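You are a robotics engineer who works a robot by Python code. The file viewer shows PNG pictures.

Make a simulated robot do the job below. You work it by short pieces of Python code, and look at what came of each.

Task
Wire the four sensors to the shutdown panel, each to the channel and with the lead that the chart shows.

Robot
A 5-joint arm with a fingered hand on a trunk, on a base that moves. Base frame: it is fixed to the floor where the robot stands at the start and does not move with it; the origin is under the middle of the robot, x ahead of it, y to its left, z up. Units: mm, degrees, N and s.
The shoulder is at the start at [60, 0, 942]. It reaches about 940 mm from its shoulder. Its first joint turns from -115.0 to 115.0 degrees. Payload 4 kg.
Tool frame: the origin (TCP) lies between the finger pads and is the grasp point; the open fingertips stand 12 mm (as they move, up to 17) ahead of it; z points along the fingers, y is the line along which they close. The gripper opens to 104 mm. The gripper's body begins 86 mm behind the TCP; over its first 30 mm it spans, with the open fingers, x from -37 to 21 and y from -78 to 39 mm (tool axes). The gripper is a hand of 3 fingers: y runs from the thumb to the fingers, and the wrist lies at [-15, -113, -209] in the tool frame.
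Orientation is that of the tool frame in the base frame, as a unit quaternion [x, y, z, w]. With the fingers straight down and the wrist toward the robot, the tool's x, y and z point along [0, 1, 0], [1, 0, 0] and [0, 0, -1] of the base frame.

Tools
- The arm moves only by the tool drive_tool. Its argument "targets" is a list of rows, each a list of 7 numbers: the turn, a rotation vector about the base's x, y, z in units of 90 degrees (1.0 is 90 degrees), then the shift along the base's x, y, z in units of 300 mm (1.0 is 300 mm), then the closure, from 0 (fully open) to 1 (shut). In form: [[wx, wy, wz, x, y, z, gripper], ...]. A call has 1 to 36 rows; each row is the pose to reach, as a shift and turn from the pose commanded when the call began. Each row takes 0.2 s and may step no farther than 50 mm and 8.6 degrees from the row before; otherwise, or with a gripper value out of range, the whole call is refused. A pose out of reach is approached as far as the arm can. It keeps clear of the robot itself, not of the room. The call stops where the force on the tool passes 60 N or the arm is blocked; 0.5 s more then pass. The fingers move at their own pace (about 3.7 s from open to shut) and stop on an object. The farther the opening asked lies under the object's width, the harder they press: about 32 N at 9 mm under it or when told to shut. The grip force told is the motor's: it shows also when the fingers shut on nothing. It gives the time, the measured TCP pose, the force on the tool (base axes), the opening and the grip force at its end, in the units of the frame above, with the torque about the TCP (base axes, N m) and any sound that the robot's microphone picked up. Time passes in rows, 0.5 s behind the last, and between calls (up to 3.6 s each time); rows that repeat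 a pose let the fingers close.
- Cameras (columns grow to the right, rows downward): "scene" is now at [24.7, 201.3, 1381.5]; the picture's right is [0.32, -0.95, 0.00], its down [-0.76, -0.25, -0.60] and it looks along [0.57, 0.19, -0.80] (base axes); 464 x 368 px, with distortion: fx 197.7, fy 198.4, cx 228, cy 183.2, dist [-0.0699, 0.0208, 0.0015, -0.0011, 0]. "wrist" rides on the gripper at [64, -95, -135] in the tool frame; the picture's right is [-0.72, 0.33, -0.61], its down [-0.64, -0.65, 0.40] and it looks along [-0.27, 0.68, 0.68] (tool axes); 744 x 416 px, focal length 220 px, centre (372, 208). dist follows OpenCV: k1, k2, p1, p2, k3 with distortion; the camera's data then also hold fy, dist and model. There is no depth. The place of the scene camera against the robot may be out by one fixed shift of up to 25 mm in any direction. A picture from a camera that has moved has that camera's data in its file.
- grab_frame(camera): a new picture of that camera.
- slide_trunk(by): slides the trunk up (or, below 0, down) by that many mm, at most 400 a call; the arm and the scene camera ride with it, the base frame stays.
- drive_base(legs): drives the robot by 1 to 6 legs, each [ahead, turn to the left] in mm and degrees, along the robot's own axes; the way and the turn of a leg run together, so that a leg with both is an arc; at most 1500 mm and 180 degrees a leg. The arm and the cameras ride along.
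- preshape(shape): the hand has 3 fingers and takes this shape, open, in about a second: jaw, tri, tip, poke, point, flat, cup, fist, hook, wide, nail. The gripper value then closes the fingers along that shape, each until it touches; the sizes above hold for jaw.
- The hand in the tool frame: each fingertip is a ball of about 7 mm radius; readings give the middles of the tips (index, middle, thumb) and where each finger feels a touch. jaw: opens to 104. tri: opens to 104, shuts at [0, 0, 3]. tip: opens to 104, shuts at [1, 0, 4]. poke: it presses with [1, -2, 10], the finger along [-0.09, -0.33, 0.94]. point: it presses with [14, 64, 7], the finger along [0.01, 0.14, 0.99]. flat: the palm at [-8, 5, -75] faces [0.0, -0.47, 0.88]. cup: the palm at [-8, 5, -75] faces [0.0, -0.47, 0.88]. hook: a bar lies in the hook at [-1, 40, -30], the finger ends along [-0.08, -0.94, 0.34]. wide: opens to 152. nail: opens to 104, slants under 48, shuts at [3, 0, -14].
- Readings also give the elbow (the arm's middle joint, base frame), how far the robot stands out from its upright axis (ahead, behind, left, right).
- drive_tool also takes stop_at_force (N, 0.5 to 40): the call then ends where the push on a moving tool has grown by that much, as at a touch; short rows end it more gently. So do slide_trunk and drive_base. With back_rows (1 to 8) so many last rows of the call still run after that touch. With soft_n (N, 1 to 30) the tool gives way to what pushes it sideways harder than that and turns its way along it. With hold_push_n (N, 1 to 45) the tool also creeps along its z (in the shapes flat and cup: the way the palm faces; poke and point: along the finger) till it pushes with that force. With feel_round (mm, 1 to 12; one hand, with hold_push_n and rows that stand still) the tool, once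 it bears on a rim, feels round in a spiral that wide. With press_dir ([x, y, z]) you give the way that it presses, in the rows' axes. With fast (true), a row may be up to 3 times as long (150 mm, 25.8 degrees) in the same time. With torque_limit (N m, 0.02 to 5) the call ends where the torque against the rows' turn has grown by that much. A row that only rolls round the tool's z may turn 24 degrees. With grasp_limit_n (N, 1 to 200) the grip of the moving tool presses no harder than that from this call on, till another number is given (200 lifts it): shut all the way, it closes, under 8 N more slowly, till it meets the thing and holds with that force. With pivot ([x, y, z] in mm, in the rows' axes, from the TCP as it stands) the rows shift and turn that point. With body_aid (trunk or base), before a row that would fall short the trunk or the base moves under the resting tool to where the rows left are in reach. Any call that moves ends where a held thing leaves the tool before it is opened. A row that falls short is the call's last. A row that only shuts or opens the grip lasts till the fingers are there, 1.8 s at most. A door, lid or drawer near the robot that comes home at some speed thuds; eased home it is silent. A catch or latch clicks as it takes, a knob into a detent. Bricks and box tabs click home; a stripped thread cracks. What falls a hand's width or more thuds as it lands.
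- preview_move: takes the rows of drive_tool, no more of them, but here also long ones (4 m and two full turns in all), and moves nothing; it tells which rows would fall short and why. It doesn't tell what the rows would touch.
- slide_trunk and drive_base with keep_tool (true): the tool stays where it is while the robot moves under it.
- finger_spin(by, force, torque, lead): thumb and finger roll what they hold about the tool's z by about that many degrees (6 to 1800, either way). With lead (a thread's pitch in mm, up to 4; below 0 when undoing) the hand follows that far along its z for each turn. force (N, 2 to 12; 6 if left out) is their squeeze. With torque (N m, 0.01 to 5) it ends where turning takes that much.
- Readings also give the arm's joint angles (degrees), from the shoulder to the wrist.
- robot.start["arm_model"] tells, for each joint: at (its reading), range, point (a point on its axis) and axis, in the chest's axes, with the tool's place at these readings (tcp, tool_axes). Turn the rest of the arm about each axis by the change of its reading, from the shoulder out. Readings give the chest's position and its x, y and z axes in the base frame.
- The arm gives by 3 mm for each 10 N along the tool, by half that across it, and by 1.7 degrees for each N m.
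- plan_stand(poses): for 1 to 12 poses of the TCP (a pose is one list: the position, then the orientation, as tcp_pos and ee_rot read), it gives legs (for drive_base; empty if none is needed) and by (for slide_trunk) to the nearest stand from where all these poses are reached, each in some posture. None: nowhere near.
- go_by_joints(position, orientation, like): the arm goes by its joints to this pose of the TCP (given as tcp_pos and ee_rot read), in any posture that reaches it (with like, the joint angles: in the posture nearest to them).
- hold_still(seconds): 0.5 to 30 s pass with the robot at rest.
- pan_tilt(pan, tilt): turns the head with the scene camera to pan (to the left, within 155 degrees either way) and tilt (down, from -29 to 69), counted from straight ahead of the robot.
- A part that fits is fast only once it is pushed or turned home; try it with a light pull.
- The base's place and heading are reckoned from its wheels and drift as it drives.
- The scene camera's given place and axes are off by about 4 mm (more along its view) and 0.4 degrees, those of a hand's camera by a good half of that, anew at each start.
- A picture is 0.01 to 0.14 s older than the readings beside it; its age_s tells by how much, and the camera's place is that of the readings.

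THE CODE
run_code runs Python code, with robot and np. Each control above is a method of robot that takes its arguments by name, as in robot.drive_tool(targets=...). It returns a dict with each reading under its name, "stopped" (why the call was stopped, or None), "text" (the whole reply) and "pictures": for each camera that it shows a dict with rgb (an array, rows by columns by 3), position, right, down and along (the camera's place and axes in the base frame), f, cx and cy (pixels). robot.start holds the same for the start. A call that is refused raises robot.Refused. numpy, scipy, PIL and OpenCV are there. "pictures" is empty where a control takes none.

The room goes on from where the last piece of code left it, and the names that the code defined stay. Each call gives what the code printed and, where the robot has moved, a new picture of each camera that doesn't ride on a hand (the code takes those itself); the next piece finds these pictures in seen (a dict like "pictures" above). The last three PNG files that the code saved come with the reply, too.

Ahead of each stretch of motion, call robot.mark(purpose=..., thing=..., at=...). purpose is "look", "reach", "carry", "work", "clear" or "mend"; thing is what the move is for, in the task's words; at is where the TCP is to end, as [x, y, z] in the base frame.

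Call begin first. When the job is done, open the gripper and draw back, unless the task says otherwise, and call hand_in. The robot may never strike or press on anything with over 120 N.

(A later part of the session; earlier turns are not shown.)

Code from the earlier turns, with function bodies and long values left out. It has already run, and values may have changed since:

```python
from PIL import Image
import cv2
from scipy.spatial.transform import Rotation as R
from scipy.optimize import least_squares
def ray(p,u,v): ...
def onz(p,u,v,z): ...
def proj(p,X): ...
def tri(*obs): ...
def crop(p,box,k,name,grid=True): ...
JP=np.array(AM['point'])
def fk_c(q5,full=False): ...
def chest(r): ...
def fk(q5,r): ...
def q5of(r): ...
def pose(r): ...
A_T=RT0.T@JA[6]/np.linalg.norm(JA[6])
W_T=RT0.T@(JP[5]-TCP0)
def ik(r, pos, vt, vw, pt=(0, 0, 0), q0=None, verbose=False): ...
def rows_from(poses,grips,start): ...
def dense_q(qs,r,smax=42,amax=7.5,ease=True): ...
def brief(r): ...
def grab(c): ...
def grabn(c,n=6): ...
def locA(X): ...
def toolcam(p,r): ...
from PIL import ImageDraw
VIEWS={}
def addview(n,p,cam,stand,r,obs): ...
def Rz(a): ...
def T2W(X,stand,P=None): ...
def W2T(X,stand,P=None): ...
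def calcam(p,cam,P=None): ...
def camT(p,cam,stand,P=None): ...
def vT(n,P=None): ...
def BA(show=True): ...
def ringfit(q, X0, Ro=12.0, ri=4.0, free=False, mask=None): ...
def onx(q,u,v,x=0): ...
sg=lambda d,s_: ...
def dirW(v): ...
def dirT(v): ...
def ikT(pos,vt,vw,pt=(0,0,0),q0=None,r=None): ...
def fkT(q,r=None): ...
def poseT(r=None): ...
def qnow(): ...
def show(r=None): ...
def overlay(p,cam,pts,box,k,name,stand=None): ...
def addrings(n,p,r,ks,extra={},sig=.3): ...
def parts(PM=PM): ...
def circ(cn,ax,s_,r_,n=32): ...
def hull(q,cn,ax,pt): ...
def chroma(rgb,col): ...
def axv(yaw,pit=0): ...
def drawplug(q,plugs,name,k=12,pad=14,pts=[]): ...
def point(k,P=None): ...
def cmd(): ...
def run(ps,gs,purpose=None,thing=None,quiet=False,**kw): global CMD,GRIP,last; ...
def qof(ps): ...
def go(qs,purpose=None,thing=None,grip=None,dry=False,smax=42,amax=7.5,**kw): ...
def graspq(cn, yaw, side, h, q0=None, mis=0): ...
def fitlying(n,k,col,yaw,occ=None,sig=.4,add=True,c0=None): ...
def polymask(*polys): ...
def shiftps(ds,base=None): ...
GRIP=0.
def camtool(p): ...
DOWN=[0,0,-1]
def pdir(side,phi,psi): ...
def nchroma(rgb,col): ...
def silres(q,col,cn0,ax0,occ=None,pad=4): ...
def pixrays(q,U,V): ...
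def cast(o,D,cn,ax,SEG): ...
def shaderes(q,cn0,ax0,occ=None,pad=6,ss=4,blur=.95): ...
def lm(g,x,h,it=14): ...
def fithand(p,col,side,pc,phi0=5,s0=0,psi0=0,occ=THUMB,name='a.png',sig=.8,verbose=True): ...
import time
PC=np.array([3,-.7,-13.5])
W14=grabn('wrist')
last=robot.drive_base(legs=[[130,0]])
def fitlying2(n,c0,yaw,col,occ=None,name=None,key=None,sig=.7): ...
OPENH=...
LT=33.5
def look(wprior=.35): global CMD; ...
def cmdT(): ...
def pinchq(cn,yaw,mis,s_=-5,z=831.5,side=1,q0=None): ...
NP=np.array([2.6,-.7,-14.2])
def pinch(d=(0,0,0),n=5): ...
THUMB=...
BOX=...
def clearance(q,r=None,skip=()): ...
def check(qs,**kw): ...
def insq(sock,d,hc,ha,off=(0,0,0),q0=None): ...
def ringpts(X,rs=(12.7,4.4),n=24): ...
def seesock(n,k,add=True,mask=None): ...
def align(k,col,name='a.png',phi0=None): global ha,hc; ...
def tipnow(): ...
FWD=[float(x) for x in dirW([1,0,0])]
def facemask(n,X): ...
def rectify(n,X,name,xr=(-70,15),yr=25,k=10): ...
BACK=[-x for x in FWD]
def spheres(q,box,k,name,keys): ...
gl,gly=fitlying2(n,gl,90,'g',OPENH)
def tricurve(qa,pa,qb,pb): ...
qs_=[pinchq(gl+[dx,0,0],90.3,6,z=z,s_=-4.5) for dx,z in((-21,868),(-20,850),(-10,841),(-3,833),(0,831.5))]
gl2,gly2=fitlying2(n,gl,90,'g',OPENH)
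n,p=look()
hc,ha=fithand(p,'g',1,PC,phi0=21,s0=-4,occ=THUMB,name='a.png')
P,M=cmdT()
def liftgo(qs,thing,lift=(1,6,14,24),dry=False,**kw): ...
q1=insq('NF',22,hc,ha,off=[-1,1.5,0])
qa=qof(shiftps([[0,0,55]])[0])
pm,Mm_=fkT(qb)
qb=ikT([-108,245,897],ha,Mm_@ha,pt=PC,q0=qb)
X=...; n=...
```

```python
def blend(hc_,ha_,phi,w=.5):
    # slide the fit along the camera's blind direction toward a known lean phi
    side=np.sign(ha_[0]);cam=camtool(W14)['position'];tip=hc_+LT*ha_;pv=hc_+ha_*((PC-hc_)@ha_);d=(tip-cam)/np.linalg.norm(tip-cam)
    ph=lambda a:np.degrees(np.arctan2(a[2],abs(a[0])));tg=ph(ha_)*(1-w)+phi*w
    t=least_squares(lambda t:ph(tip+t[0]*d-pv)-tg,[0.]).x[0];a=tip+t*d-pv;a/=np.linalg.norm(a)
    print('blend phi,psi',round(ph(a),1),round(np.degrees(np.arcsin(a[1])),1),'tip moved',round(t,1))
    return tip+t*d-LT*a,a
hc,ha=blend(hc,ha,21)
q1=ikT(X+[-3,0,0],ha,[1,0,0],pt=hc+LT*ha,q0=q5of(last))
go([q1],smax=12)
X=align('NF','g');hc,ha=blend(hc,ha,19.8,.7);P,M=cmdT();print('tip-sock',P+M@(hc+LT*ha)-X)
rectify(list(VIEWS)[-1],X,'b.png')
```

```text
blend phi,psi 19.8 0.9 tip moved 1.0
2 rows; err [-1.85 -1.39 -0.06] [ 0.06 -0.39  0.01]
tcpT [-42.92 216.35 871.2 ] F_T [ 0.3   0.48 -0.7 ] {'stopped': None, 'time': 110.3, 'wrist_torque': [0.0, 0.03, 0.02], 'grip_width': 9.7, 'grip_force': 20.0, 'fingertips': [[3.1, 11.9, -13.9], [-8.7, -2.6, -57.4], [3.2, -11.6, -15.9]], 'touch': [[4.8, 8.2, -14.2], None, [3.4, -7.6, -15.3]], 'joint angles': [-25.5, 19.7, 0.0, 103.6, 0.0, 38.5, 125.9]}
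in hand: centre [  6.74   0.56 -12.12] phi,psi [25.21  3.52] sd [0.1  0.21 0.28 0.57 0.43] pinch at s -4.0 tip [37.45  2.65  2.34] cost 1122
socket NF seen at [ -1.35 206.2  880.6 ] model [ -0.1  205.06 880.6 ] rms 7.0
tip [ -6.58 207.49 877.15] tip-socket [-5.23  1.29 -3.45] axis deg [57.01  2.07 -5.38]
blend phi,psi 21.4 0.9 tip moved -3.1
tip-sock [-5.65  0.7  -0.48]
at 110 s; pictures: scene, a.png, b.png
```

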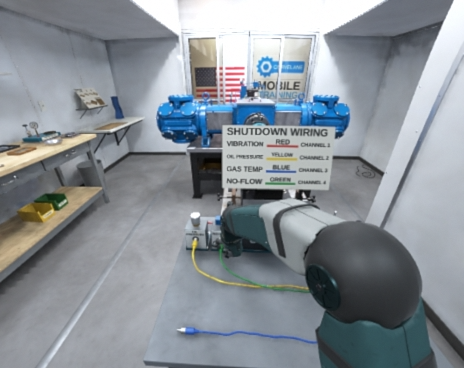

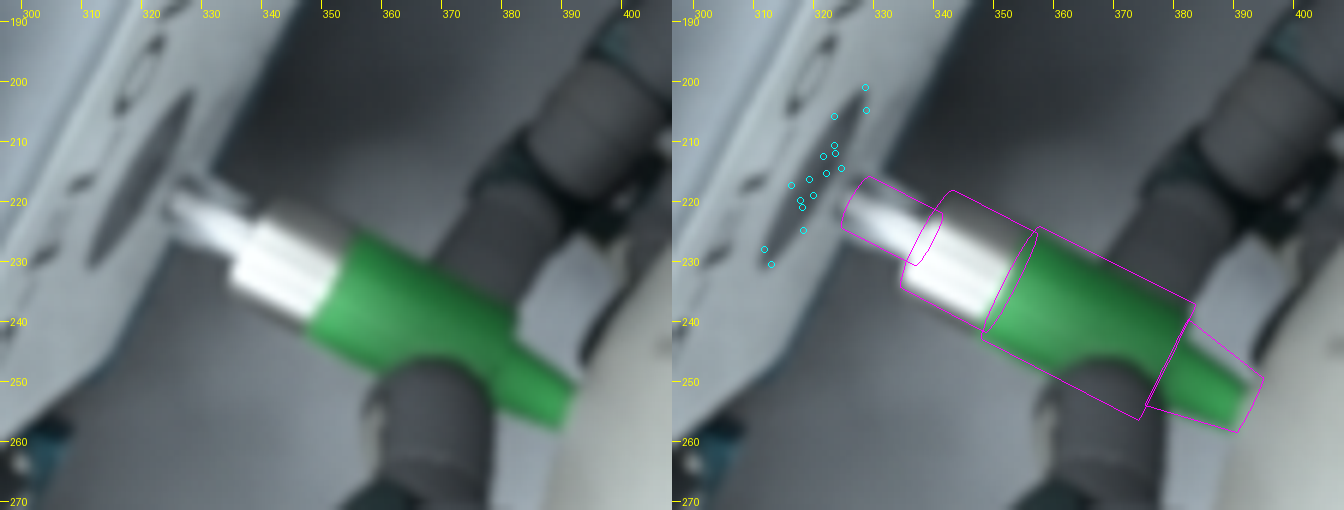

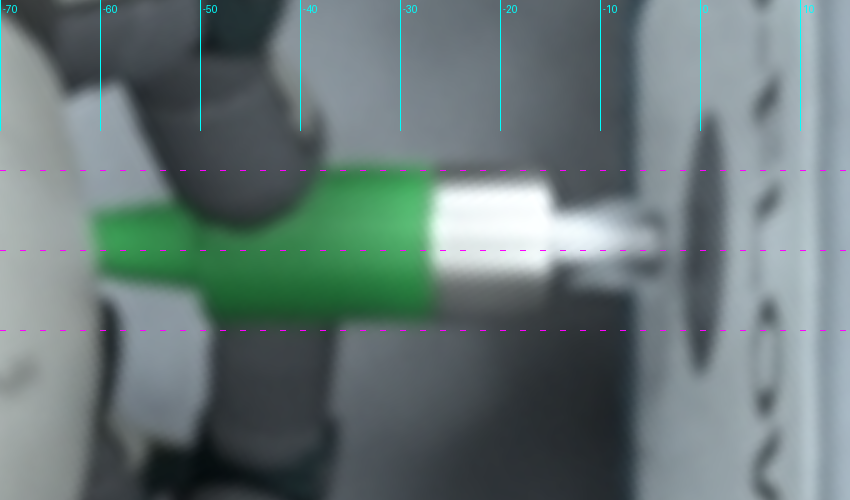

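```python
def pushin(thing,d=(0,0),gap=5):
    rows=[[x,d[0],d[1]] for x in np.arange(max(gap-2.5,1.5),gap+9,1.5)]
    run(shiftps(rows),1.0,'work',thing,stop_at_force=4,grasp_limit_n=200)
    t=tipnow()-X;print('tip',t)
    if t[0]<3.5:
        run(shiftps([[0,0,0]]*2),1.0,hold_push_n=22,press_dir=FWD,feel_round=3)
    else:
        run(shiftps([[0,0,0]]*7),1.0,hold_push_n=22,press_dir=FWD)
    print('tip',tipnow()-X)
    n,p=look();rectify(n,X,'b.png');return 'snap' in str(last.get('heard'))
hc,ha=np.array([7.4,.4,-12.]),pdir(1,19.8,.9)
ok=pushin('green plug into the no-flow sensor',(0,-.4),5.2)
```

```text
8 rows; err [-5.39 -1.07  0.78] [-0.1  -0.22  0.07]
tcpT [-34.31 215.39 871.5 ] F_T [1.78 0.29 0.8 ] {'stopped': "stopped in row 6: the force on the tool changed by as much as was asked; the commanded pose now lies on the row's line, as far along as the tool got", 'time': 112.0, 'wrist_torque': [-0.01, 0.01, 0.06], 'grip_width': 8.3, 'grip_force': 32.0, 'fingertips': [[2.6, 10.7, -14.1], [-8.7, -2.6, -57.4], [2.2, -11.7, -16.4]], 'touch': [[3.0, 8.4, -14.0], None, [2.4, -7.3, -13.8]], 'joint angles': [-25.1, 20.8, 0.0, 102.0, 0.0, 39.0, 125.4], 'stopped in row 6': "the force on the tool changed by as much as was asked; the commanded pose now lies on the row's line, as far along as the tool got"}
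tip [ 3.38 -0.87  0.59]
2 rows; err [ 3.87 -0.37  0.1 ] [ 0.66 -0.94 -1.15]
tcpT [-30.44 215.02 871.6 ] F_T [-11.2    3.87   1.1 ] {'stopped': None, 'time': 129.0, 'mean force': [5.1, 9.86, -0.04], 'wrist_torque': [-0.16, 0.09, 0.05], 'grip_width': 7.4, 'grip_force': 32.1, 'fingertips': [[2.6, 10.7, -14.1], [-8.7, -2.6, -57.4], [3.8, -12.2, -16.5]], 'touch': [[2.4, 6.0, -13.6], None, [4.4, -6.9, -13.3]], 'joint angles': [-24.8, 20.9, 0.0, 102.4, 0.0, 37.4, 126.4], 'out of reach, approached as far as the arm can': "row 2 (row 2: the arm can't take that pose from this posture; short by 0.0 mm and 0.0 degrees)", 'the tool went since the first touch': [-1.7, -1.5, -0.4]}
tip [ 6.88 -2.08  1.16]
at 129 s; pictures: scene, b.png
```

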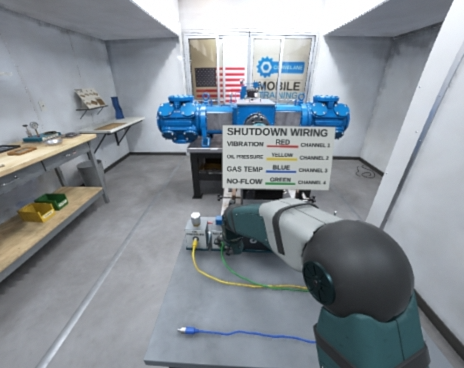

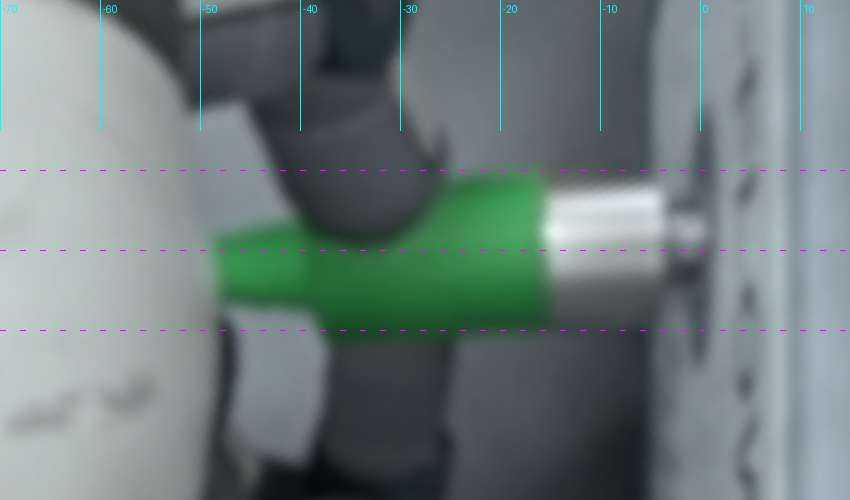

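```python
run(shiftps([[0,2,.3]]*7),1.0,hold_push_n=22,press_dir=FWD)
print('tip',tipnow()-X)
n,p=look();rectify(n,X,'b.png')
```

```text
7 rows; err [-0.66 -2.13  0.13] [-0.03 -0.    0.03]
tcpT [-30.58 214.27 872.2 ] F_T [-14.62   4.96   0.7 ] {'stopped': None, 'time': 129.5, 'wrist_torque': [-0.16, 0.13, 0.02], 'grip_width': 7.5, 'grip_force': 31.9, 'fingertips': [[2.9, 10.3, -13.4], [-8.7, -2.6, -57.4], [2.1, -11.7, -16.5]], 'touch': [[3.1, 7.1, -14.3], None, [5.4, -7.4, -13.0]], 'joint angles': [-24.8, 21.1, 0.0, 102.2, 0.0, 37.5, 126.4], 'out of reach, approached as far as the arm can': "row 1 (row 1: the arm can't take that pose from this posture; short by 1.0 mm and 0.0 degrees)"}
tip [ 6.74 -2.83  1.76]
at 129 s; pictures: scene, b.png
```

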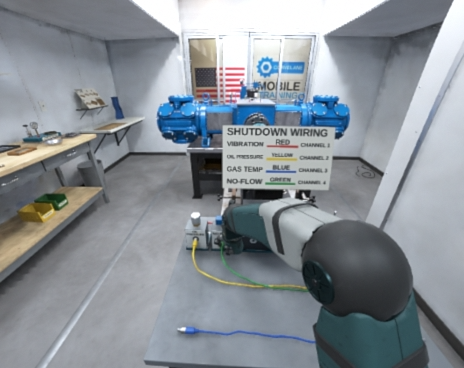

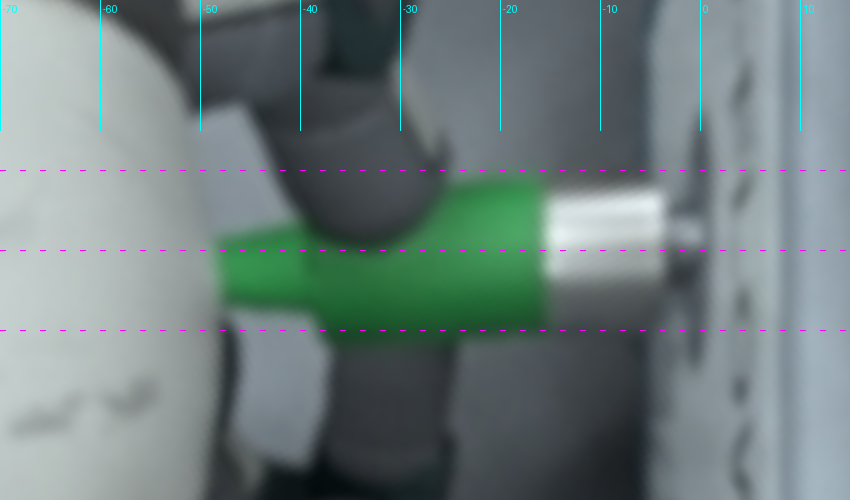

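```python
def manif(p,M):
    c,C=chest(last);sh=c+C@JP[1];wr=p+M@W_T;m=np.cross([0,0,1.],wr-sh);m/=np.linalg.norm(m);a=M@A_T
    return np.degrees(np.arcsin(a@m)),np.cross(a,m)
p0,M0=pose(last);e,b=manif(p0,M0);print(e,b)
for th in(-6,-3,-2,-1,-.5,0,.5,1,2,3,6):
    r=robot.preview_move(targets=[[*(b*th/90),0,0,0,1.]]);print(th,r['text'].replace('\n',' | ')[:330])
print(r.keys())
```

```text
-0.10202505367371016 [ 0.17 -0.93  0.33]
-6 would fall short: row 1 (row 1: the arm can't take that pose from this posture; short by 0.0 mm and 7.0 degrees; no clear posture reaches the last pose from here; it does with the tool turned by [11.0, -2.0, 10.0] degrees about the base axes; with body_aid the robot looks for a place from which the rows are in reach) | fingertip
-3 would fall short: row 1 (row 1: the arm can't take that pose from this posture; short by 0.0 mm and 4.0 degrees; no clear posture reaches the last pose from here; it does with the tool turned by [-25.0, -15.0, -8.0] degrees about the base axes; with body_aid the robot looks for a place from which the rows are in reach) | fingert
-2 every row is in reach | fingertips at the last pose, as now bent (base frame): [[984.0, 119.0, 873.0], [974.0, 150.0, 909.0], [999.0, 118.0, 891.0]]
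-1 every row is in reach | fingertips at the last pose, as now bent (base frame): [[983.0, 119.0, 873.0], [973.0, 150.0, 909.0], [998.0, 118.0, 891.0]]
-0.5 every row is in reach | fingertips at the last pose, as now bent (base frame): [[983.0, 119.0, 873.0], [973.0, 150.0, 908.0], [998.0, 118.0, 891.0]]
0 every row is in reach | fingertips at the last pose, as now bent (base frame): [[983.0, 119.0, 873.0], [973.0, 150.0, 908.0], [998.0, 118.0, 891.0]]
0.5 every row is in reach | fingertips at the last pose, as now bent (base frame): [[983.0, 118.0, 873.0], [972.0, 150.0, 908.0], [998.0, 118.0, 891.0]]
1 every row is in reach | fingertips at the last pose, as now bent (base frame): [[983.0, 118.0, 872.0], [972.0, 150.0, 908.0], [998.0, 118.0, 891.0]]
2 every row is in reach | fingertips at the last pose, as now bent (base frame): [[983.0, 118.0, 872.0], [971.0, 149.0, 908.0], [997.0, 118.0, 891.0]]
3 every row is in reach | fingertips at the last pose, as now bent (base frame): [[983.0, 118.0, 872.0], [970.0, 149.0, 907.0], [997.0, 118.0, 891.0]]
6 would fall short: row 1 (row 1: the arm can't take that pose from this posture; short by 2.0 mm and 5.0 degrees; no clear posture reaches the last pose from here; with body_aid the robot looks for a place from which the rows are in reach) | fingertips at the last pose, as now bent (base frame): [[983.0, 118.0, 871.0], [968.0, 14
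dict_keys(['stopped', 'text', 'would fall short', 'fingertips at the last pose, as now bent (base frame)', 'pictures'])
at 129 s; pictures: scene
```

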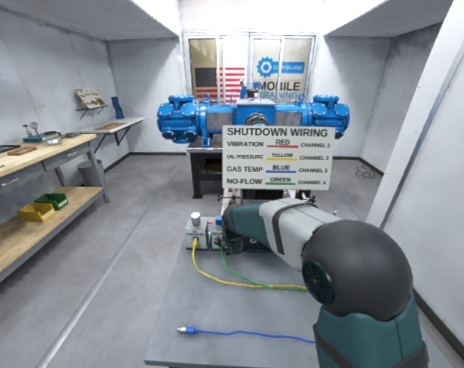

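```python
FK_='fingertips at the last pose, as now bent (base frame)'
def probe(verbose=True):
    p0,M0=pose(last);e,b=manif(p0,M0);ed=[]
    for sgn in(-1,1):
        lo,hi=0,8.
        for _ in range(7):
            th=(lo+hi)/2;r=robot.preview_move(targets=[[*(b*sgn*th/90),0,0,0,GRIP]])
            if 'would fall short' in r:hi=th
            else:lo=th
        ed.append(sgn*(lo+hi)/2)
    ts=[np.array(robot.preview_move(targets=[[0,0,0,d/300,d/300,d/300,GRIP]])[FK_])-d for d in(0,.25,.5,.75)]
    T=np.mean(ts,0);d=T-(np.array(last['fingertips'])@M0.T+p0)
    if verbose:print('edges',ed,'centre',np.mean(ed),'cmd-measured (T)',[dirT(x) for x in d])
    return np.mean(ed),d.mean(0),b
t0=time.time();th,d,b=probe();print(time.time()-t0)
```

```text
edges [-2.15625, 3.59375] centre 0.71875 cmd-measured (T) [array([ 5.04,  0.37, -1.18]), array([ 4.06,  1.13, -0.17]), array([ 4.97,  1.4 , -0.85])]
4.141173601150513
at 129 s; pictures: scene
```

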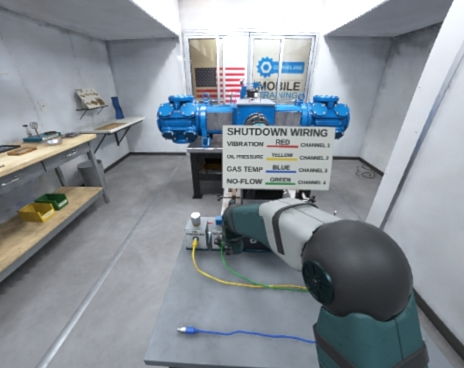

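```python
CMD=None;p0,M0=cmd();M1=R.from_rotvec(b*np.radians(th)).as_matrix()@M0
run([(p0+dirW([0,1.5,.3]),M1)]*7,1.0,hold_push_n=22,press_dir=FWD)
print('tip',tipnow()-X)
n,p=look();rectify(n,X,'b.png')
```

```text
7 rows; err [ 5.51 -1.41 -0.8 ] [-0.6   0.03 -0.74]
tcpT [-25.07 214.36 871.7 ] F_T [-18.88   2.47   1.1 ] {'stopped': None, 'time': 131.1, 'mean force': [7.67, 13.91, 1.23], 'wrist_torque': [-0.08, 0.0, -0.24], 'grip_width': 7.5, 'grip_force': 32.0, 'fingertips': [[4.0, 11.4, -13.5], [-8.7, -2.6, -57.4], [0.2, -11.3, -16.0]], 'touch': [[4.1, 6.5, -12.6], None, [2.2, -7.2, -13.5]], 'joint angles': [-24.7, 21.9, 0.0, 100.7, 0.0, 38.3, 126.6], 'heard': 'snap'}
tip [12.2  -3.06  1.07]
at 131 s; pictures: scene, b.png
```

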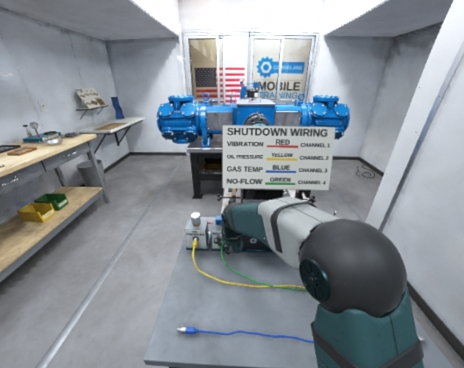

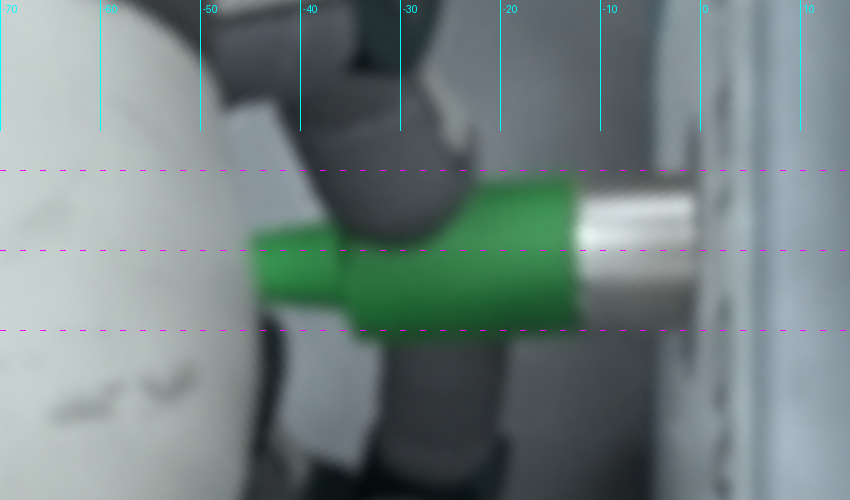

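```python
def pulltest(thing):
    run(shiftps([[0,0,0]]*8),1.0,'work',thing+', light pull',hold_push_n=3.5,press_dir=BACK)
    t=tipnow()-X;F=dirT(last['ft_force']);print('tip',t)
    n,p=look();rectify(n,X,'b.png');return F[0]>2 and t[0]>7.5
def sync():
    global CMD
    th,d,b=probe();p0,M0=pose(last);p1=p0+d
    t=least_squares(lambda t:manif(p1,R.from_rotvec(b*np.radians(t[0])).as_matrix()@M0)[0],[0.]).x[0]
    CMD=(p1,R.from_rotvec(b*np.radians(t-th)).as_matrix()@M0)
if pulltest('green plug in the no-flow sensor'):
    run(shiftps([[.7,0,0]]),0.76,'clear','green plug in the no-flow sensor')
    sync();p0,M0=cmd();qu=qof((p0-32*M0[:,2]+dirW([-5,0,8]),M0))
    qh=ikT([-195,-175,915],[0,1,0],axv(-5),pt=NP,q0=[25,0,125,10,-25]);print(qh)
    qm=(qu+qh)/2;pm,Mm_=fkT(qm);qm=ikT([-140,10,925],[0,1,0],Mm_[:,1],pt=NP,q0=qm)
    check([qu,qm,qh])
```

```text
8 rows; err [-2.31  4.01 -0.65] [ 0.13 -0.11  0.19]
tcpT [-27.17 218.3  871.2 ] F_T [ 3.81 -0.08 -0.5 ] {'stopped': None, 'time': 133.0, 'mean force': [-0.65, -2.61, -0.76], 'wrist_torque': [0.07, -0.07, 0.03], 'grip_width': 7.3, 'grip_force': 32.2, 'fingertips': [[4.0, 11.4, -13.5], [-8.7, -2.6, -57.4], [3.0, -12.3, -15.9]], 'touch': [[4.4, 8.4, -13.3], None, [4.8, -6.8, -13.7]], 'joint angles': [-25.0, 21.2, 0.0, 101.7, 0.0, 37.9, 126.8]}
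tip [10.13  1.    0.61]
1 rows; err [-2.84 -2.64 -0.17] [-0.16 -0.13  0.05]
tcpT [-29.01 215.03 871.2 ] F_T [-0.17  0.78  0.1 ] {'stopped': None, 'time': 134.2, 'wrist_torque': [-0.02, -0.01, 0.03], 'grip_width': 25.7, 'grip_force': 0.1, 'fingertips': [[1.9, 20.0, -13.5], [-8.9, -3.9, -48.1], [1.3, -21.2, -14.6]], 'joint angles': [-25.0, 21.0, 0.0, 102.0, 0.0, 37.6, 126.8]}
edges [-2.84375, 2.90625] centre 0.03125 cmd-measured (T) [array([1.29, 1.33, 0.31]), array([0.9 , 1.07, 0.61]), array([1.61, 0.36, 0.94])]
[ 20.5  -12.63 137.37  16.11 -22.2 ]
[-24.  18. 103.  40. 126.] [-39. 196. 897.] [(31.5, 'sNF', 'itip'), (37.6, 'panel', 'iprox')]
[-22.  12. 107.  40. 123.] [-55. 168. 922.] [(47.8, 'sNF', 'itip'), (49.1, 'panel', 'ipip')]
[-19.   7. 113.  39. 114.] [-73. 137. 934.] [(61.3, 'panel', 'ipip'), (71.9, 'sNF', 'itip')]
[-16.   3. 117.  37. 104.] [-87. 113. 937.] [(69.7, 'panel', 'ipip'), (95.3, 'sNF', 'ttip')]
[-14.   0. 120.  35.  95.] [-99.  92. 937.] [(76.7, 'panel', 'ipip'), (97.8, 'table', 'idip')]
[-12.  -2. 124.  33.  85.] [-110.   74.  935.] [(83.0, 'panel', 'ipip'), (97.8, 'table', 'idip')]
[ -9.  -4. 126.  31.  76.] [-121.   55.  932.] [(88.8, 'panel', 'ipip'), (97.0, 'table', 'idip')]
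[ -7.  -6. 129.  29.  67.] [-130.   37.  929.] [(93.9, 'panel', 'ipip'), (95.9, 'table', 'idip')]
[ -4.  -7. 130.  27.  57.] [-138.   18.  925.] [(94.4, 'table', 'itip'), (98.0, 'panel', 'ipip')]
[ -1.  -8. 132.  26.  48.] [-143.   -3.  923.] [(92.9, 'table', 'itip'), (100.7, 'panel', 'ipip')]
[  2.  -9. 133.  24.  38.] [-149.  -25.  921.] [(91.4, 'table', 'itip'), (104.2, 'panel', 'ipip')]
[  4. -10. 134.  23.  29.] [-156.  -47.  919.] [(89.7, 'table', 'itip'), (108.7, 'panel', 'ipip')]
[  7. -11. 135.  21.  19.] [-163.  -70.  917.] [(88.2, 'table', 'itip'), (113.9, 'panel', 'ipip')]
[ 10. -12. 136.  20.  10.] [-170.  -93.  915.] [(87.0, 'table', 'itip'), (119.7, 'panel', 'ipip')]
[ 13. -12. 137.  19.   0.] [-177. -116.  914.] [(86.1, 'table', 'itip'), (126.1, 'panel', 'ipip')]
[ 16. -12. 137.  18.  -9.] [-185. -140.  913.] [(85.9, 'table', 'itip'), (133.3, 'panel', 'ipip')]
[ 19. -13. 137.  17. -18.] [-192. -165.  914.] [(86.3, 'table', 'itip'), (140.5, 'sGT', 'ipip')]
[ 20. -13. 137.  16. -22.] [-195. -175.  914.] [(86.7, 'table', 'itip'), (143.3, 'sGT', 'ipip')]
at 134 s; pictures: scene, b.png
```

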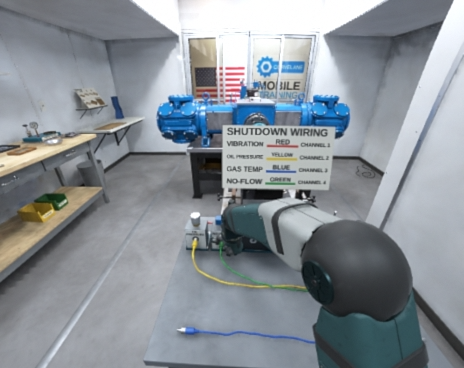

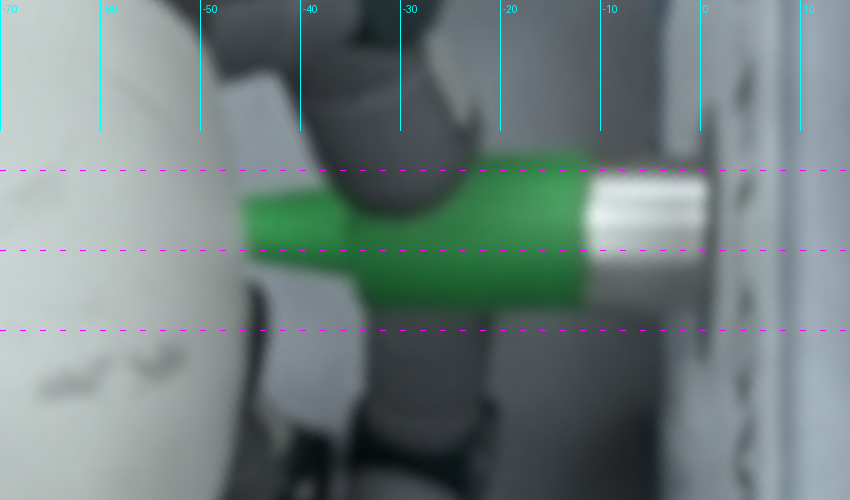

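```python
go([qu,qm,qh],'reach','yellow lead, right plug')
n,p=look();S=grabn('scene')
crop(p,(0,0,744,416),2,'a.png');crop(S,(140,190,464,368),4,'c.png')
```

```text
18 rows; err [-2.6  -2.89  2.57] [-0.17  0.27 -0.27]
tcpT [-197.42 -183.84  904.4 ] F_T [-0.21 -0.46  0.5 ] {'stopped': None, 'time': 138.9, 'wrist_torque': [0.0, 0.01, 0.0], 'grip_width': 25.7, 'grip_force': 0.0, 'fingertips': [[1.9, 20.0, -13.5], [-9.2, -3.8, -47.1], [1.3, -21.2, -14.6]], 'joint angles': [21.1, -12.6, 0.0, 137.1, 0.0, 16.6, -22.7]}
at 139 s; pictures: scene, a.png, c.png
```

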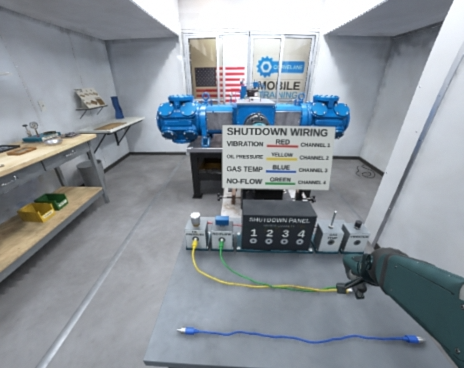

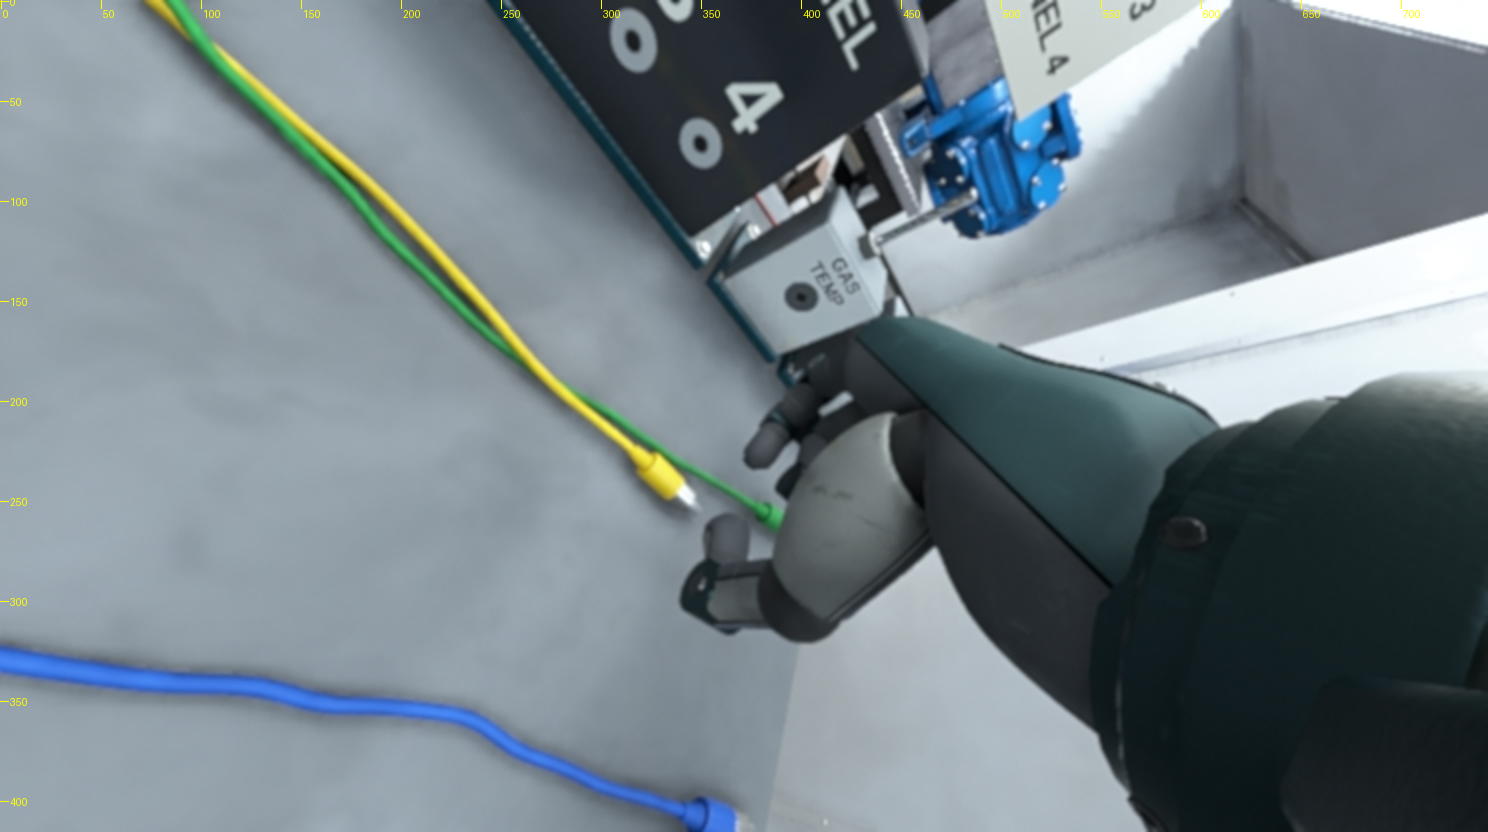

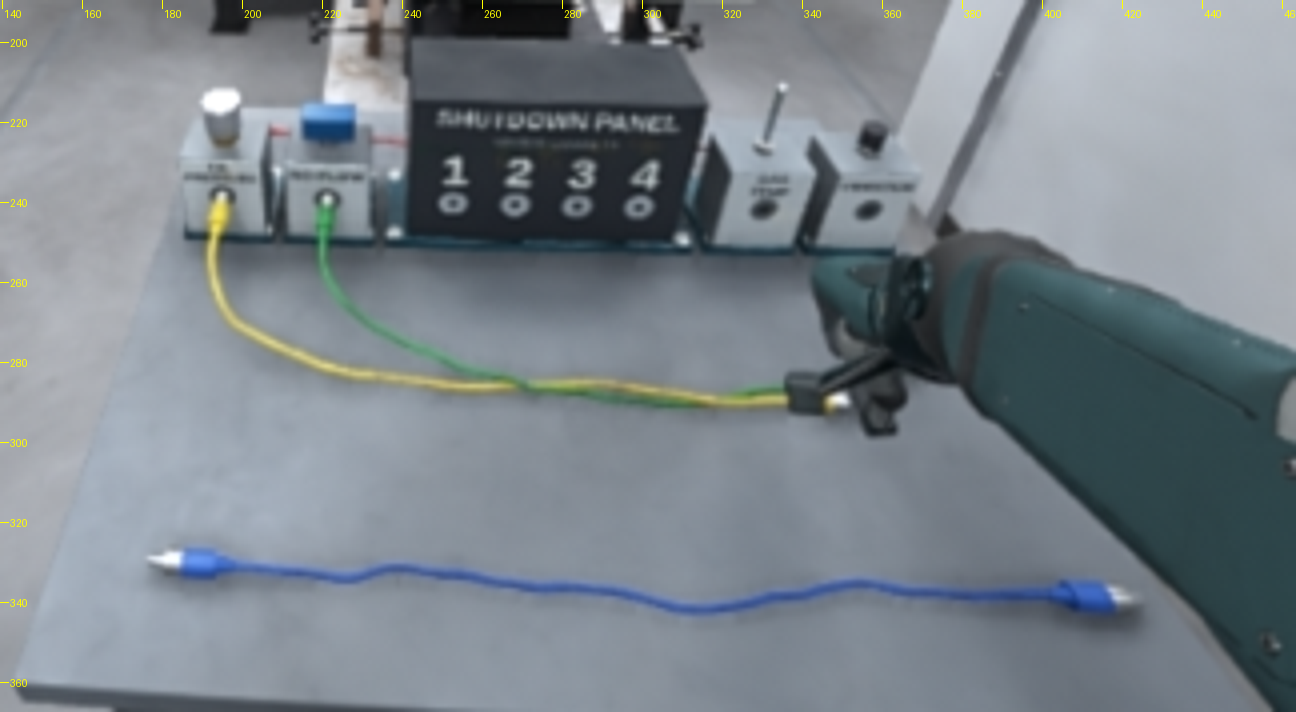

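```python
for k in('3','4','GT'):seesock(n,k)
q=vT(n)
yr,yry=fitlying2(n,onz(q,331,237,828),-92,'y',OPENH,'a.png')
ax=axv(yry);nx=axv(yry+90)
for uv in[(290,198),(305,207),(320,218),(335,230),(350,239),(365,248),(378,254),(388,260)]:
    d=onz(q,*uv,822.6)-yr;print(uv,round(d@ax,1),round(d@nx,1))
def topview(q,xr,yr_,name,z=824,k=4):
    xs=np.arange(xr[1],xr[0],-1/k);ys=np.arange(yr_[1],yr_[0],-1/k);YY,XX=np.meshgrid(ys,xs)
    Pp=np.stack([XX.ravel(),YY.ravel(),0*XX.ravel()+z],1);uv=proj(q,Pp);uv[(Pp-q['position'])@q['along']<10]=-10
    uv=uv.reshape(XX.shape+(2,)).astype(np.float32)
    im=Image.fromarray(cv2.remap(q['rgb'],uv[...,0],uv[...,1],cv2.INTER_CUBIC));d=ImageDraw.Draw(im);st=20 if k>=3 else 50
    for y in range(-(-yr_[0]//st)*st,yr_[1],st):u=(yr_[1]-y)*k;d.line([u,0,u,10],fill='cyan');d.text((u+2,10),str(y),fill='cyan')
    for x in range(-(-xr[0]//st)*st,xr[1],st):v=(xr[1]-x)*k;d.line([0,v,10,v],fill='cyan');d.text((12,v-5),str(x),fill='cyan')
    im.save(name)
topview(q,(-220,-110),(-290,-60),'b.png',k=6)
```

```text
socket 3 seen at [  0.74 -28.78 880.95] model [  0.   -28.95 880.48] rms 4.9
socket 4 seen at [  0.73 -87.33 880.94] model [  0.   -86.84 880.48] rms 3.8
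socket GT seen at [   0.57 -206.44  880.89] model [   0.27 -205.51  880.45] rms 5.5
W39 y sil [-159.93 -196.83  -91.75] shade [-160.1  -197.59  -92.27] 609
(290, 198) -61.6 5.0
(305, 207) -42.9 9.9
(320, 218) -20.8 13.3
(335, 230) 4.3 16.0
(350, 239) 30.3 22.3
(365, 248) 59.6 29.5
(378, 254) 87.1 38.9
(388, 260) 111.6 45.0
at 139 s; pictures: a.png, b.png
```

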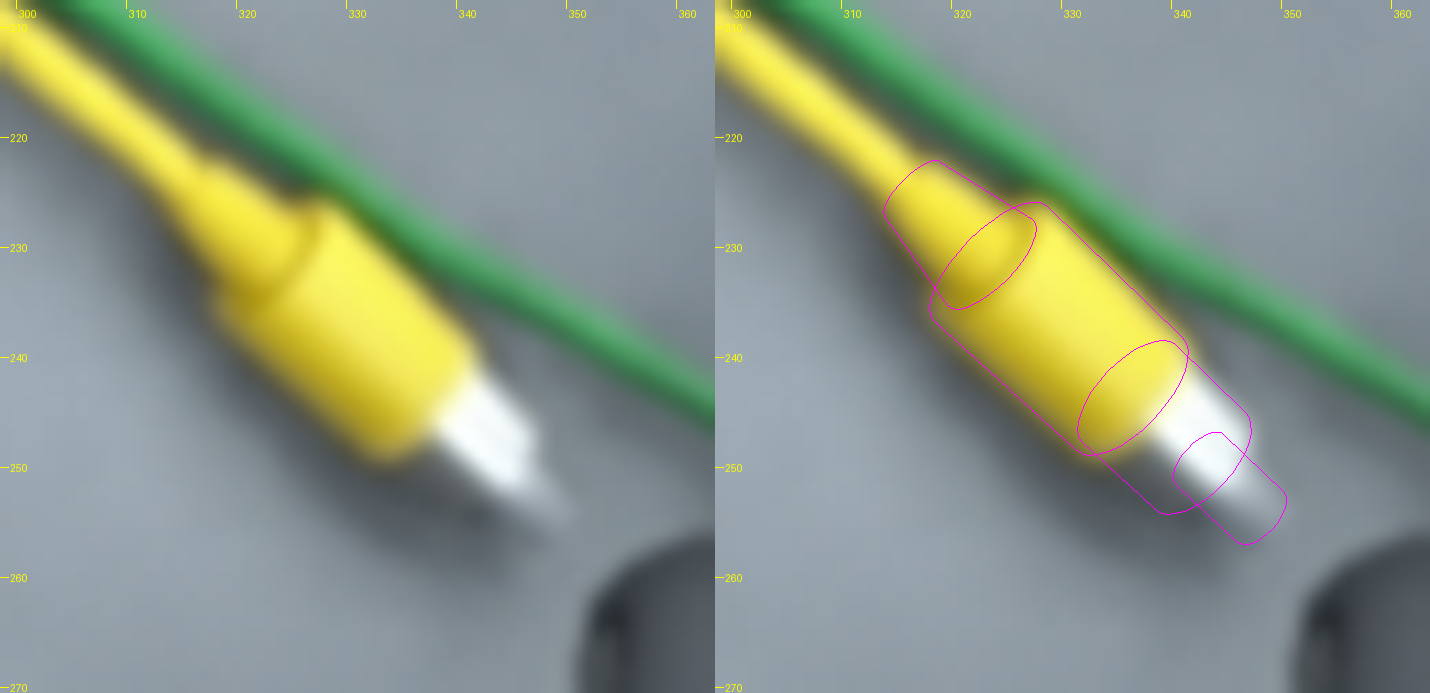

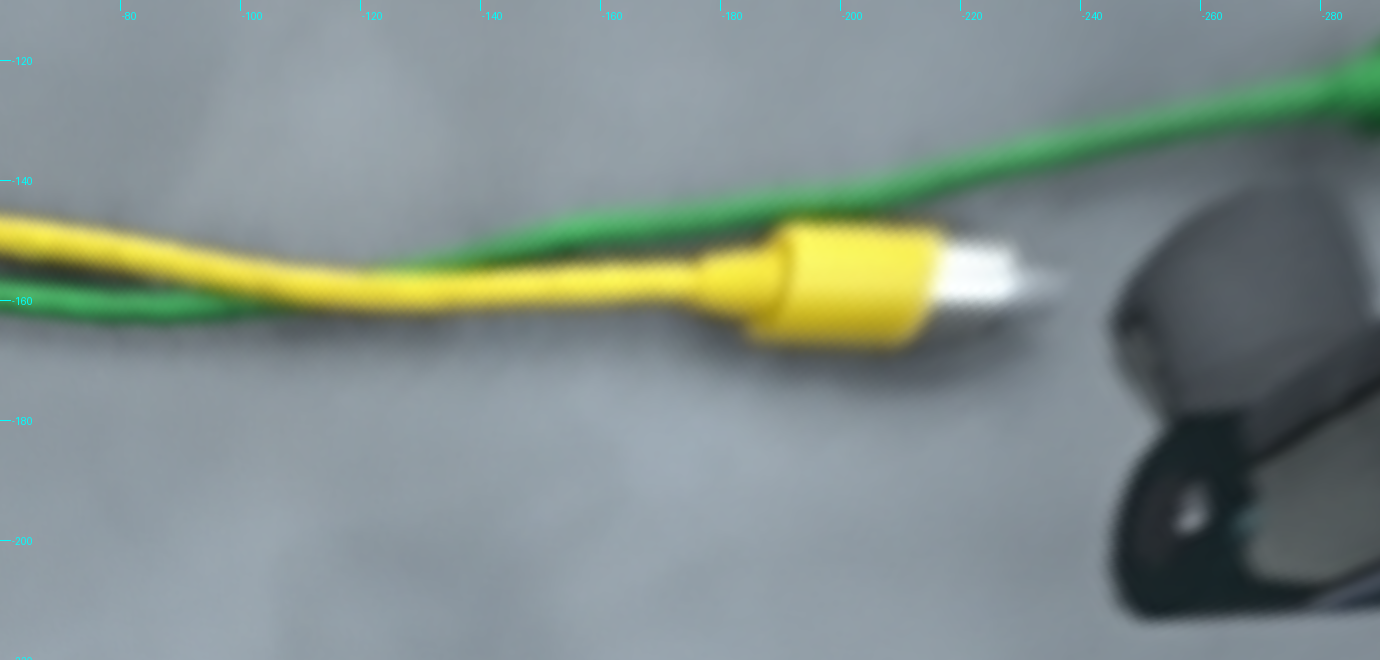

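```python
MIS=9
ps=[pinchq(yr+nx*l,yry,MIS,s_=s_,z=z,side=-1) for s_,l,z in((40,-10,860),(44,-8.5,831))]
print(ps[-1],fkT(ps[-1])[1])
go(ps,'reach','yellow lead, right plug',smax=28)
n,p=look();yr,yry=fitlying2(n,yr,yry,'y',OPENH);P,M=cmdT();d=P+M@NP-yr;print('pinch s,l,z',d@ax,d@nx,(P+M@NP)[2])
crop(p,(280,150,440,330),6,'b.png')
```

```text
[ 25.55   4.84 140.   -11.63 -44.95] [[-0.1   0.99  0.06]
 [ 0.85  0.12 -0.51]
 [-0.51 -0.   -0.86]]
6 rows; err [ 1.22  3.38 -1.77] [0.19 0.14 0.14]
tcpT [-167.3  -247.23  818.4 ] F_T [ 0.64 -0.58  2.1 ] {'stopped': None, 'time': 140.6, 'wrist_torque': [-0.06, -0.03, 0.0], 'grip_width': 25.9, 'grip_force': 0.0, 'fingertips': [[1.9, 20.0, -13.5], [-9.2, -3.8, -47.1], [1.3, -21.2, -14.6]], 'touch': [[6.5, 16.8, -6.2], None, None], 'joint angles': [25.4, 5.5, 0.0, 139.9, 0.0, -11.8, -44.8]}
W40 y sil [-158.09 -197.19  -92.48] shade [-158.74 -196.69  -93.04] 797
pinch s,l,z 42.181975131586576 -8.730628011542576 828.7446430077295
at 141 s; pictures: scene, b.png
```

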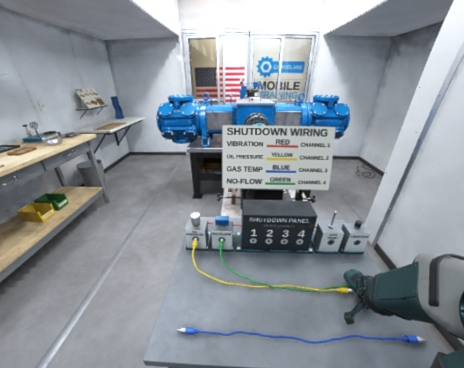

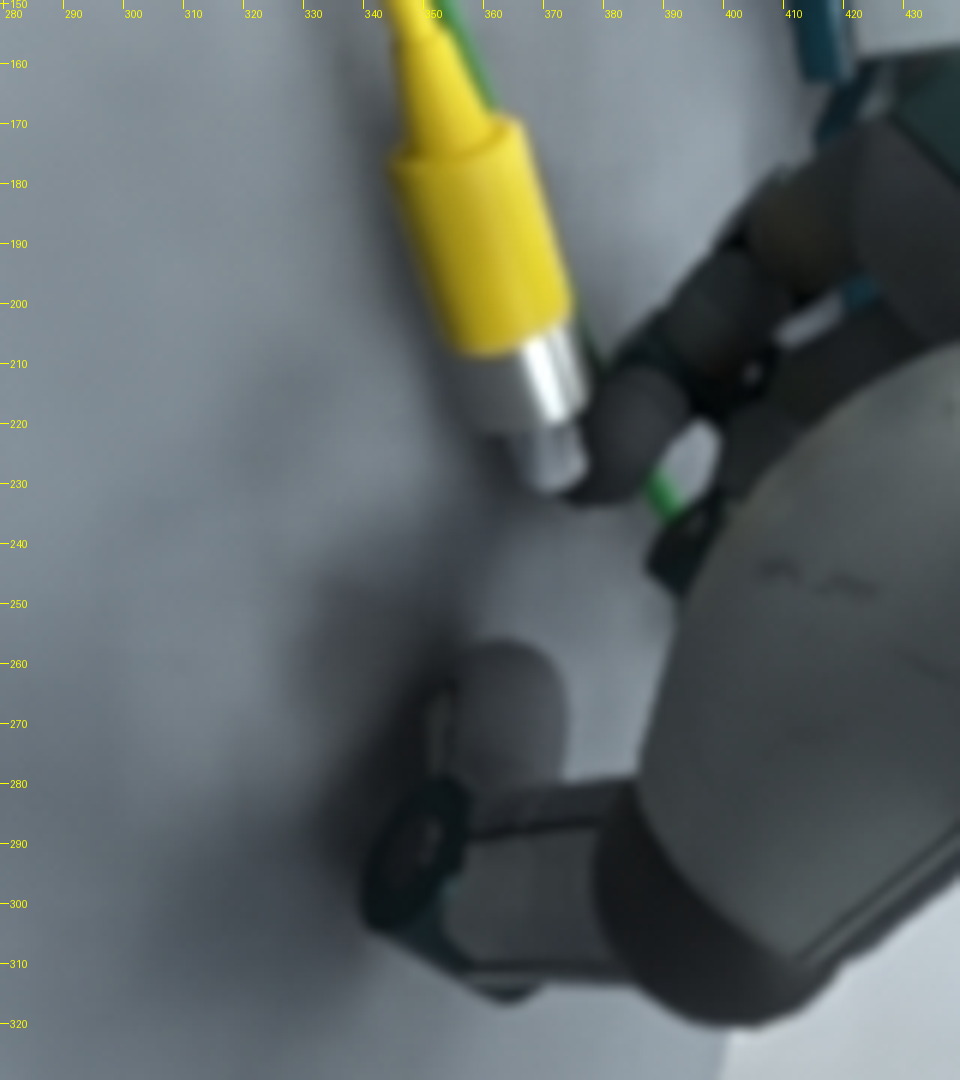

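```python
z0=(P+M@NP)[2]+.3
qs_=[pinchq(yr+nx*l,-92.5,MIS+m,s_=s_,z=z0,side=-1) for s_,l,m in((41,-3,0),(35,0,0),(25,0,0),(14,0,0),(3,0,0),(-4.5,0,0))]
print(qs_[-1],fkT(qs_[-1])[1])
run([fk(x,last) for x in qs_],GRIP)
n,p=look();yr,yry=fitlying2(n,yr,yry,'y',OPENH);P,M=cmdT();d=P+M@NP-yr;print('pinch s,l,z',d@ax,d@nx,(P+M@NP)[2])
g=dict(p);g['rgb']=(255*(p['rgb']/255.)**.7).astype(np.uint8);crop(g,(300,150,440,330),6,'b.png')
```

```text
[ 19.68   4.02 139.34  -6.44 -36.34] [[-0.1   0.99  0.05]
 [ 0.91  0.11 -0.4 ]
 [-0.4   0.   -0.91]]
6 rows; err [1.58 0.27 0.29] [-0.17  0.02  0.12]
tcpT [-155.35 -199.92  817.4 ] F_T [-0.73  0.04  0.4 ] {'stopped': None, 'time': 142.3, 'wrist_torque': [-0.01, 0.01, 0.01], 'grip_width': 25.3, 'grip_force': 0.1, 'fingertips': [[2.6, 20.4, -13.9], [-9.2, -3.8, -47.1], [1.3, -21.2, -14.6]], 'joint angles': [19.8, 4.2, 0.0, 139.2, 0.0, -6.5, -36.6]}
W41 y sil [-158.45 -196.45  -91.32] shade [-159.24 -196.36  -92.42] 329
pinch s,l,z -4.236234397380513 1.2548693592655302 829.3209336434751
at 142 s; pictures: scene, b.png
```

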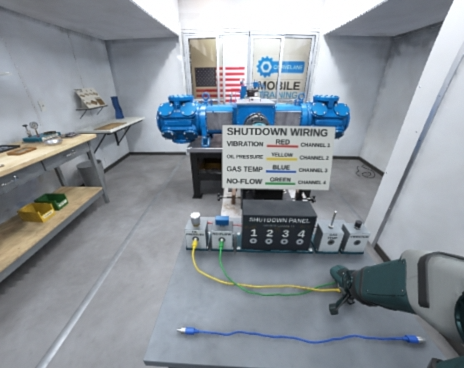

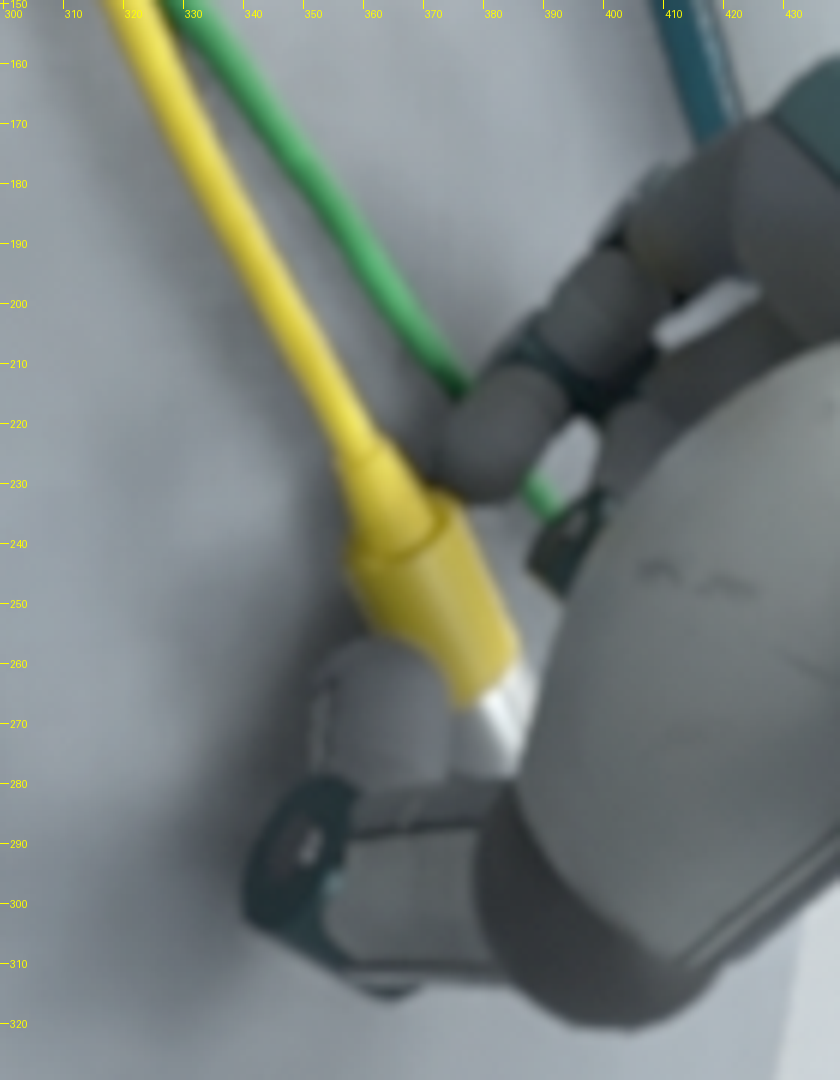

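```python
pinch([-1,-.5,-.5],n=3)
n,p=look();hc,ha=fithand(p,'y',-1,PC,phi0=24,s0=-4,psi0=-5,occ=THUMB,name='b.png');P,M=cmdT();print('pinch',P+M@NP,'axis',M@ha*57.3)
if 7<last['grip_width']<16:
    run(shiftps([[0,0,.5],[0,1,5],[0,3,13],[0,5,22],[0,8,32]]),1.0,'carry','yellow lead to channel 2',grasp_limit_n=20)
    n,p=look();hc,ha=fithand(p,'y',-1,PC,phi0=20,s0=-4,psi0=-3,occ=THUMB)
```

```text
5 rows; err [ 1.08  1.01 -0.3 ] [-0.11 -0.31 -0.1 ]
tcpT [-156.12 -199.68  816.6 ] F_T [ 0.41 -0.01  2.7 ] {'stopped': None, 'time': 144.6, 'mean force': [-0.6, -0.92, 3.17], 'wrist_torque': [-0.05, -0.02, 0.0], 'grip_width': 10.9, 'grip_force': 5.2, 'fingertips': [[3.5, 11.5, -14.5], [-8.1, -3.2, -54.1], [2.6, -13.8, -14.8]], 'touch': [[4.0, 6.9, -12.5], None, [1.3, -8.2, -14.8]], 'joint angles': [19.7, 4.3, 0.0, 139.4, 0.0, -7.0, -36.5]}
in hand: centre [ -1.93   0.23 -10.79] phi,psi [23.79 -4.05] sd [0.18 0.23 0.29 0.37 0.44] pinch at s -5.5 tip [-32.96  -2.17   2.89] cost 506
pinch [-157.97 -191.71  828.42] axis [  2.45 -57.25   0.27]
5 rows; err [-0.4  -1.11 -1.62] [ 0.42 -0.1   0.44]
tcpT [-156.71 -192.85  846.9 ] F_T [-0.65  1.09 -0.2 ] {'stopped': None, 'time': 146.6, 'wrist_torque': [0.0, 0.03, -0.01], 'grip_width': 8.7, 'grip_force': 8.9, 'fingertips': [[4.0, 11.5, -13.5], [-7.9, -2.3, -59.0], [1.8, -13.1, -15.5]], 'touch': [[2.9, 6.0, -13.0], None, [1.8, -8.4, -14.5]], 'joint angles': [18.9, -0.7, 0.0, 138.4, 0.0, -1.0, -35.9]}
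in hand: centre [ -2.48   0.43 -10.77] phi,psi [18.88 -1.47] sd [0.19 0.27 0.33 0.4  0.43] pinch at s -6.0 tip [-34.64  -0.44   0.23] cost 953
at 147 s; pictures: scene, b.png, a.png
```

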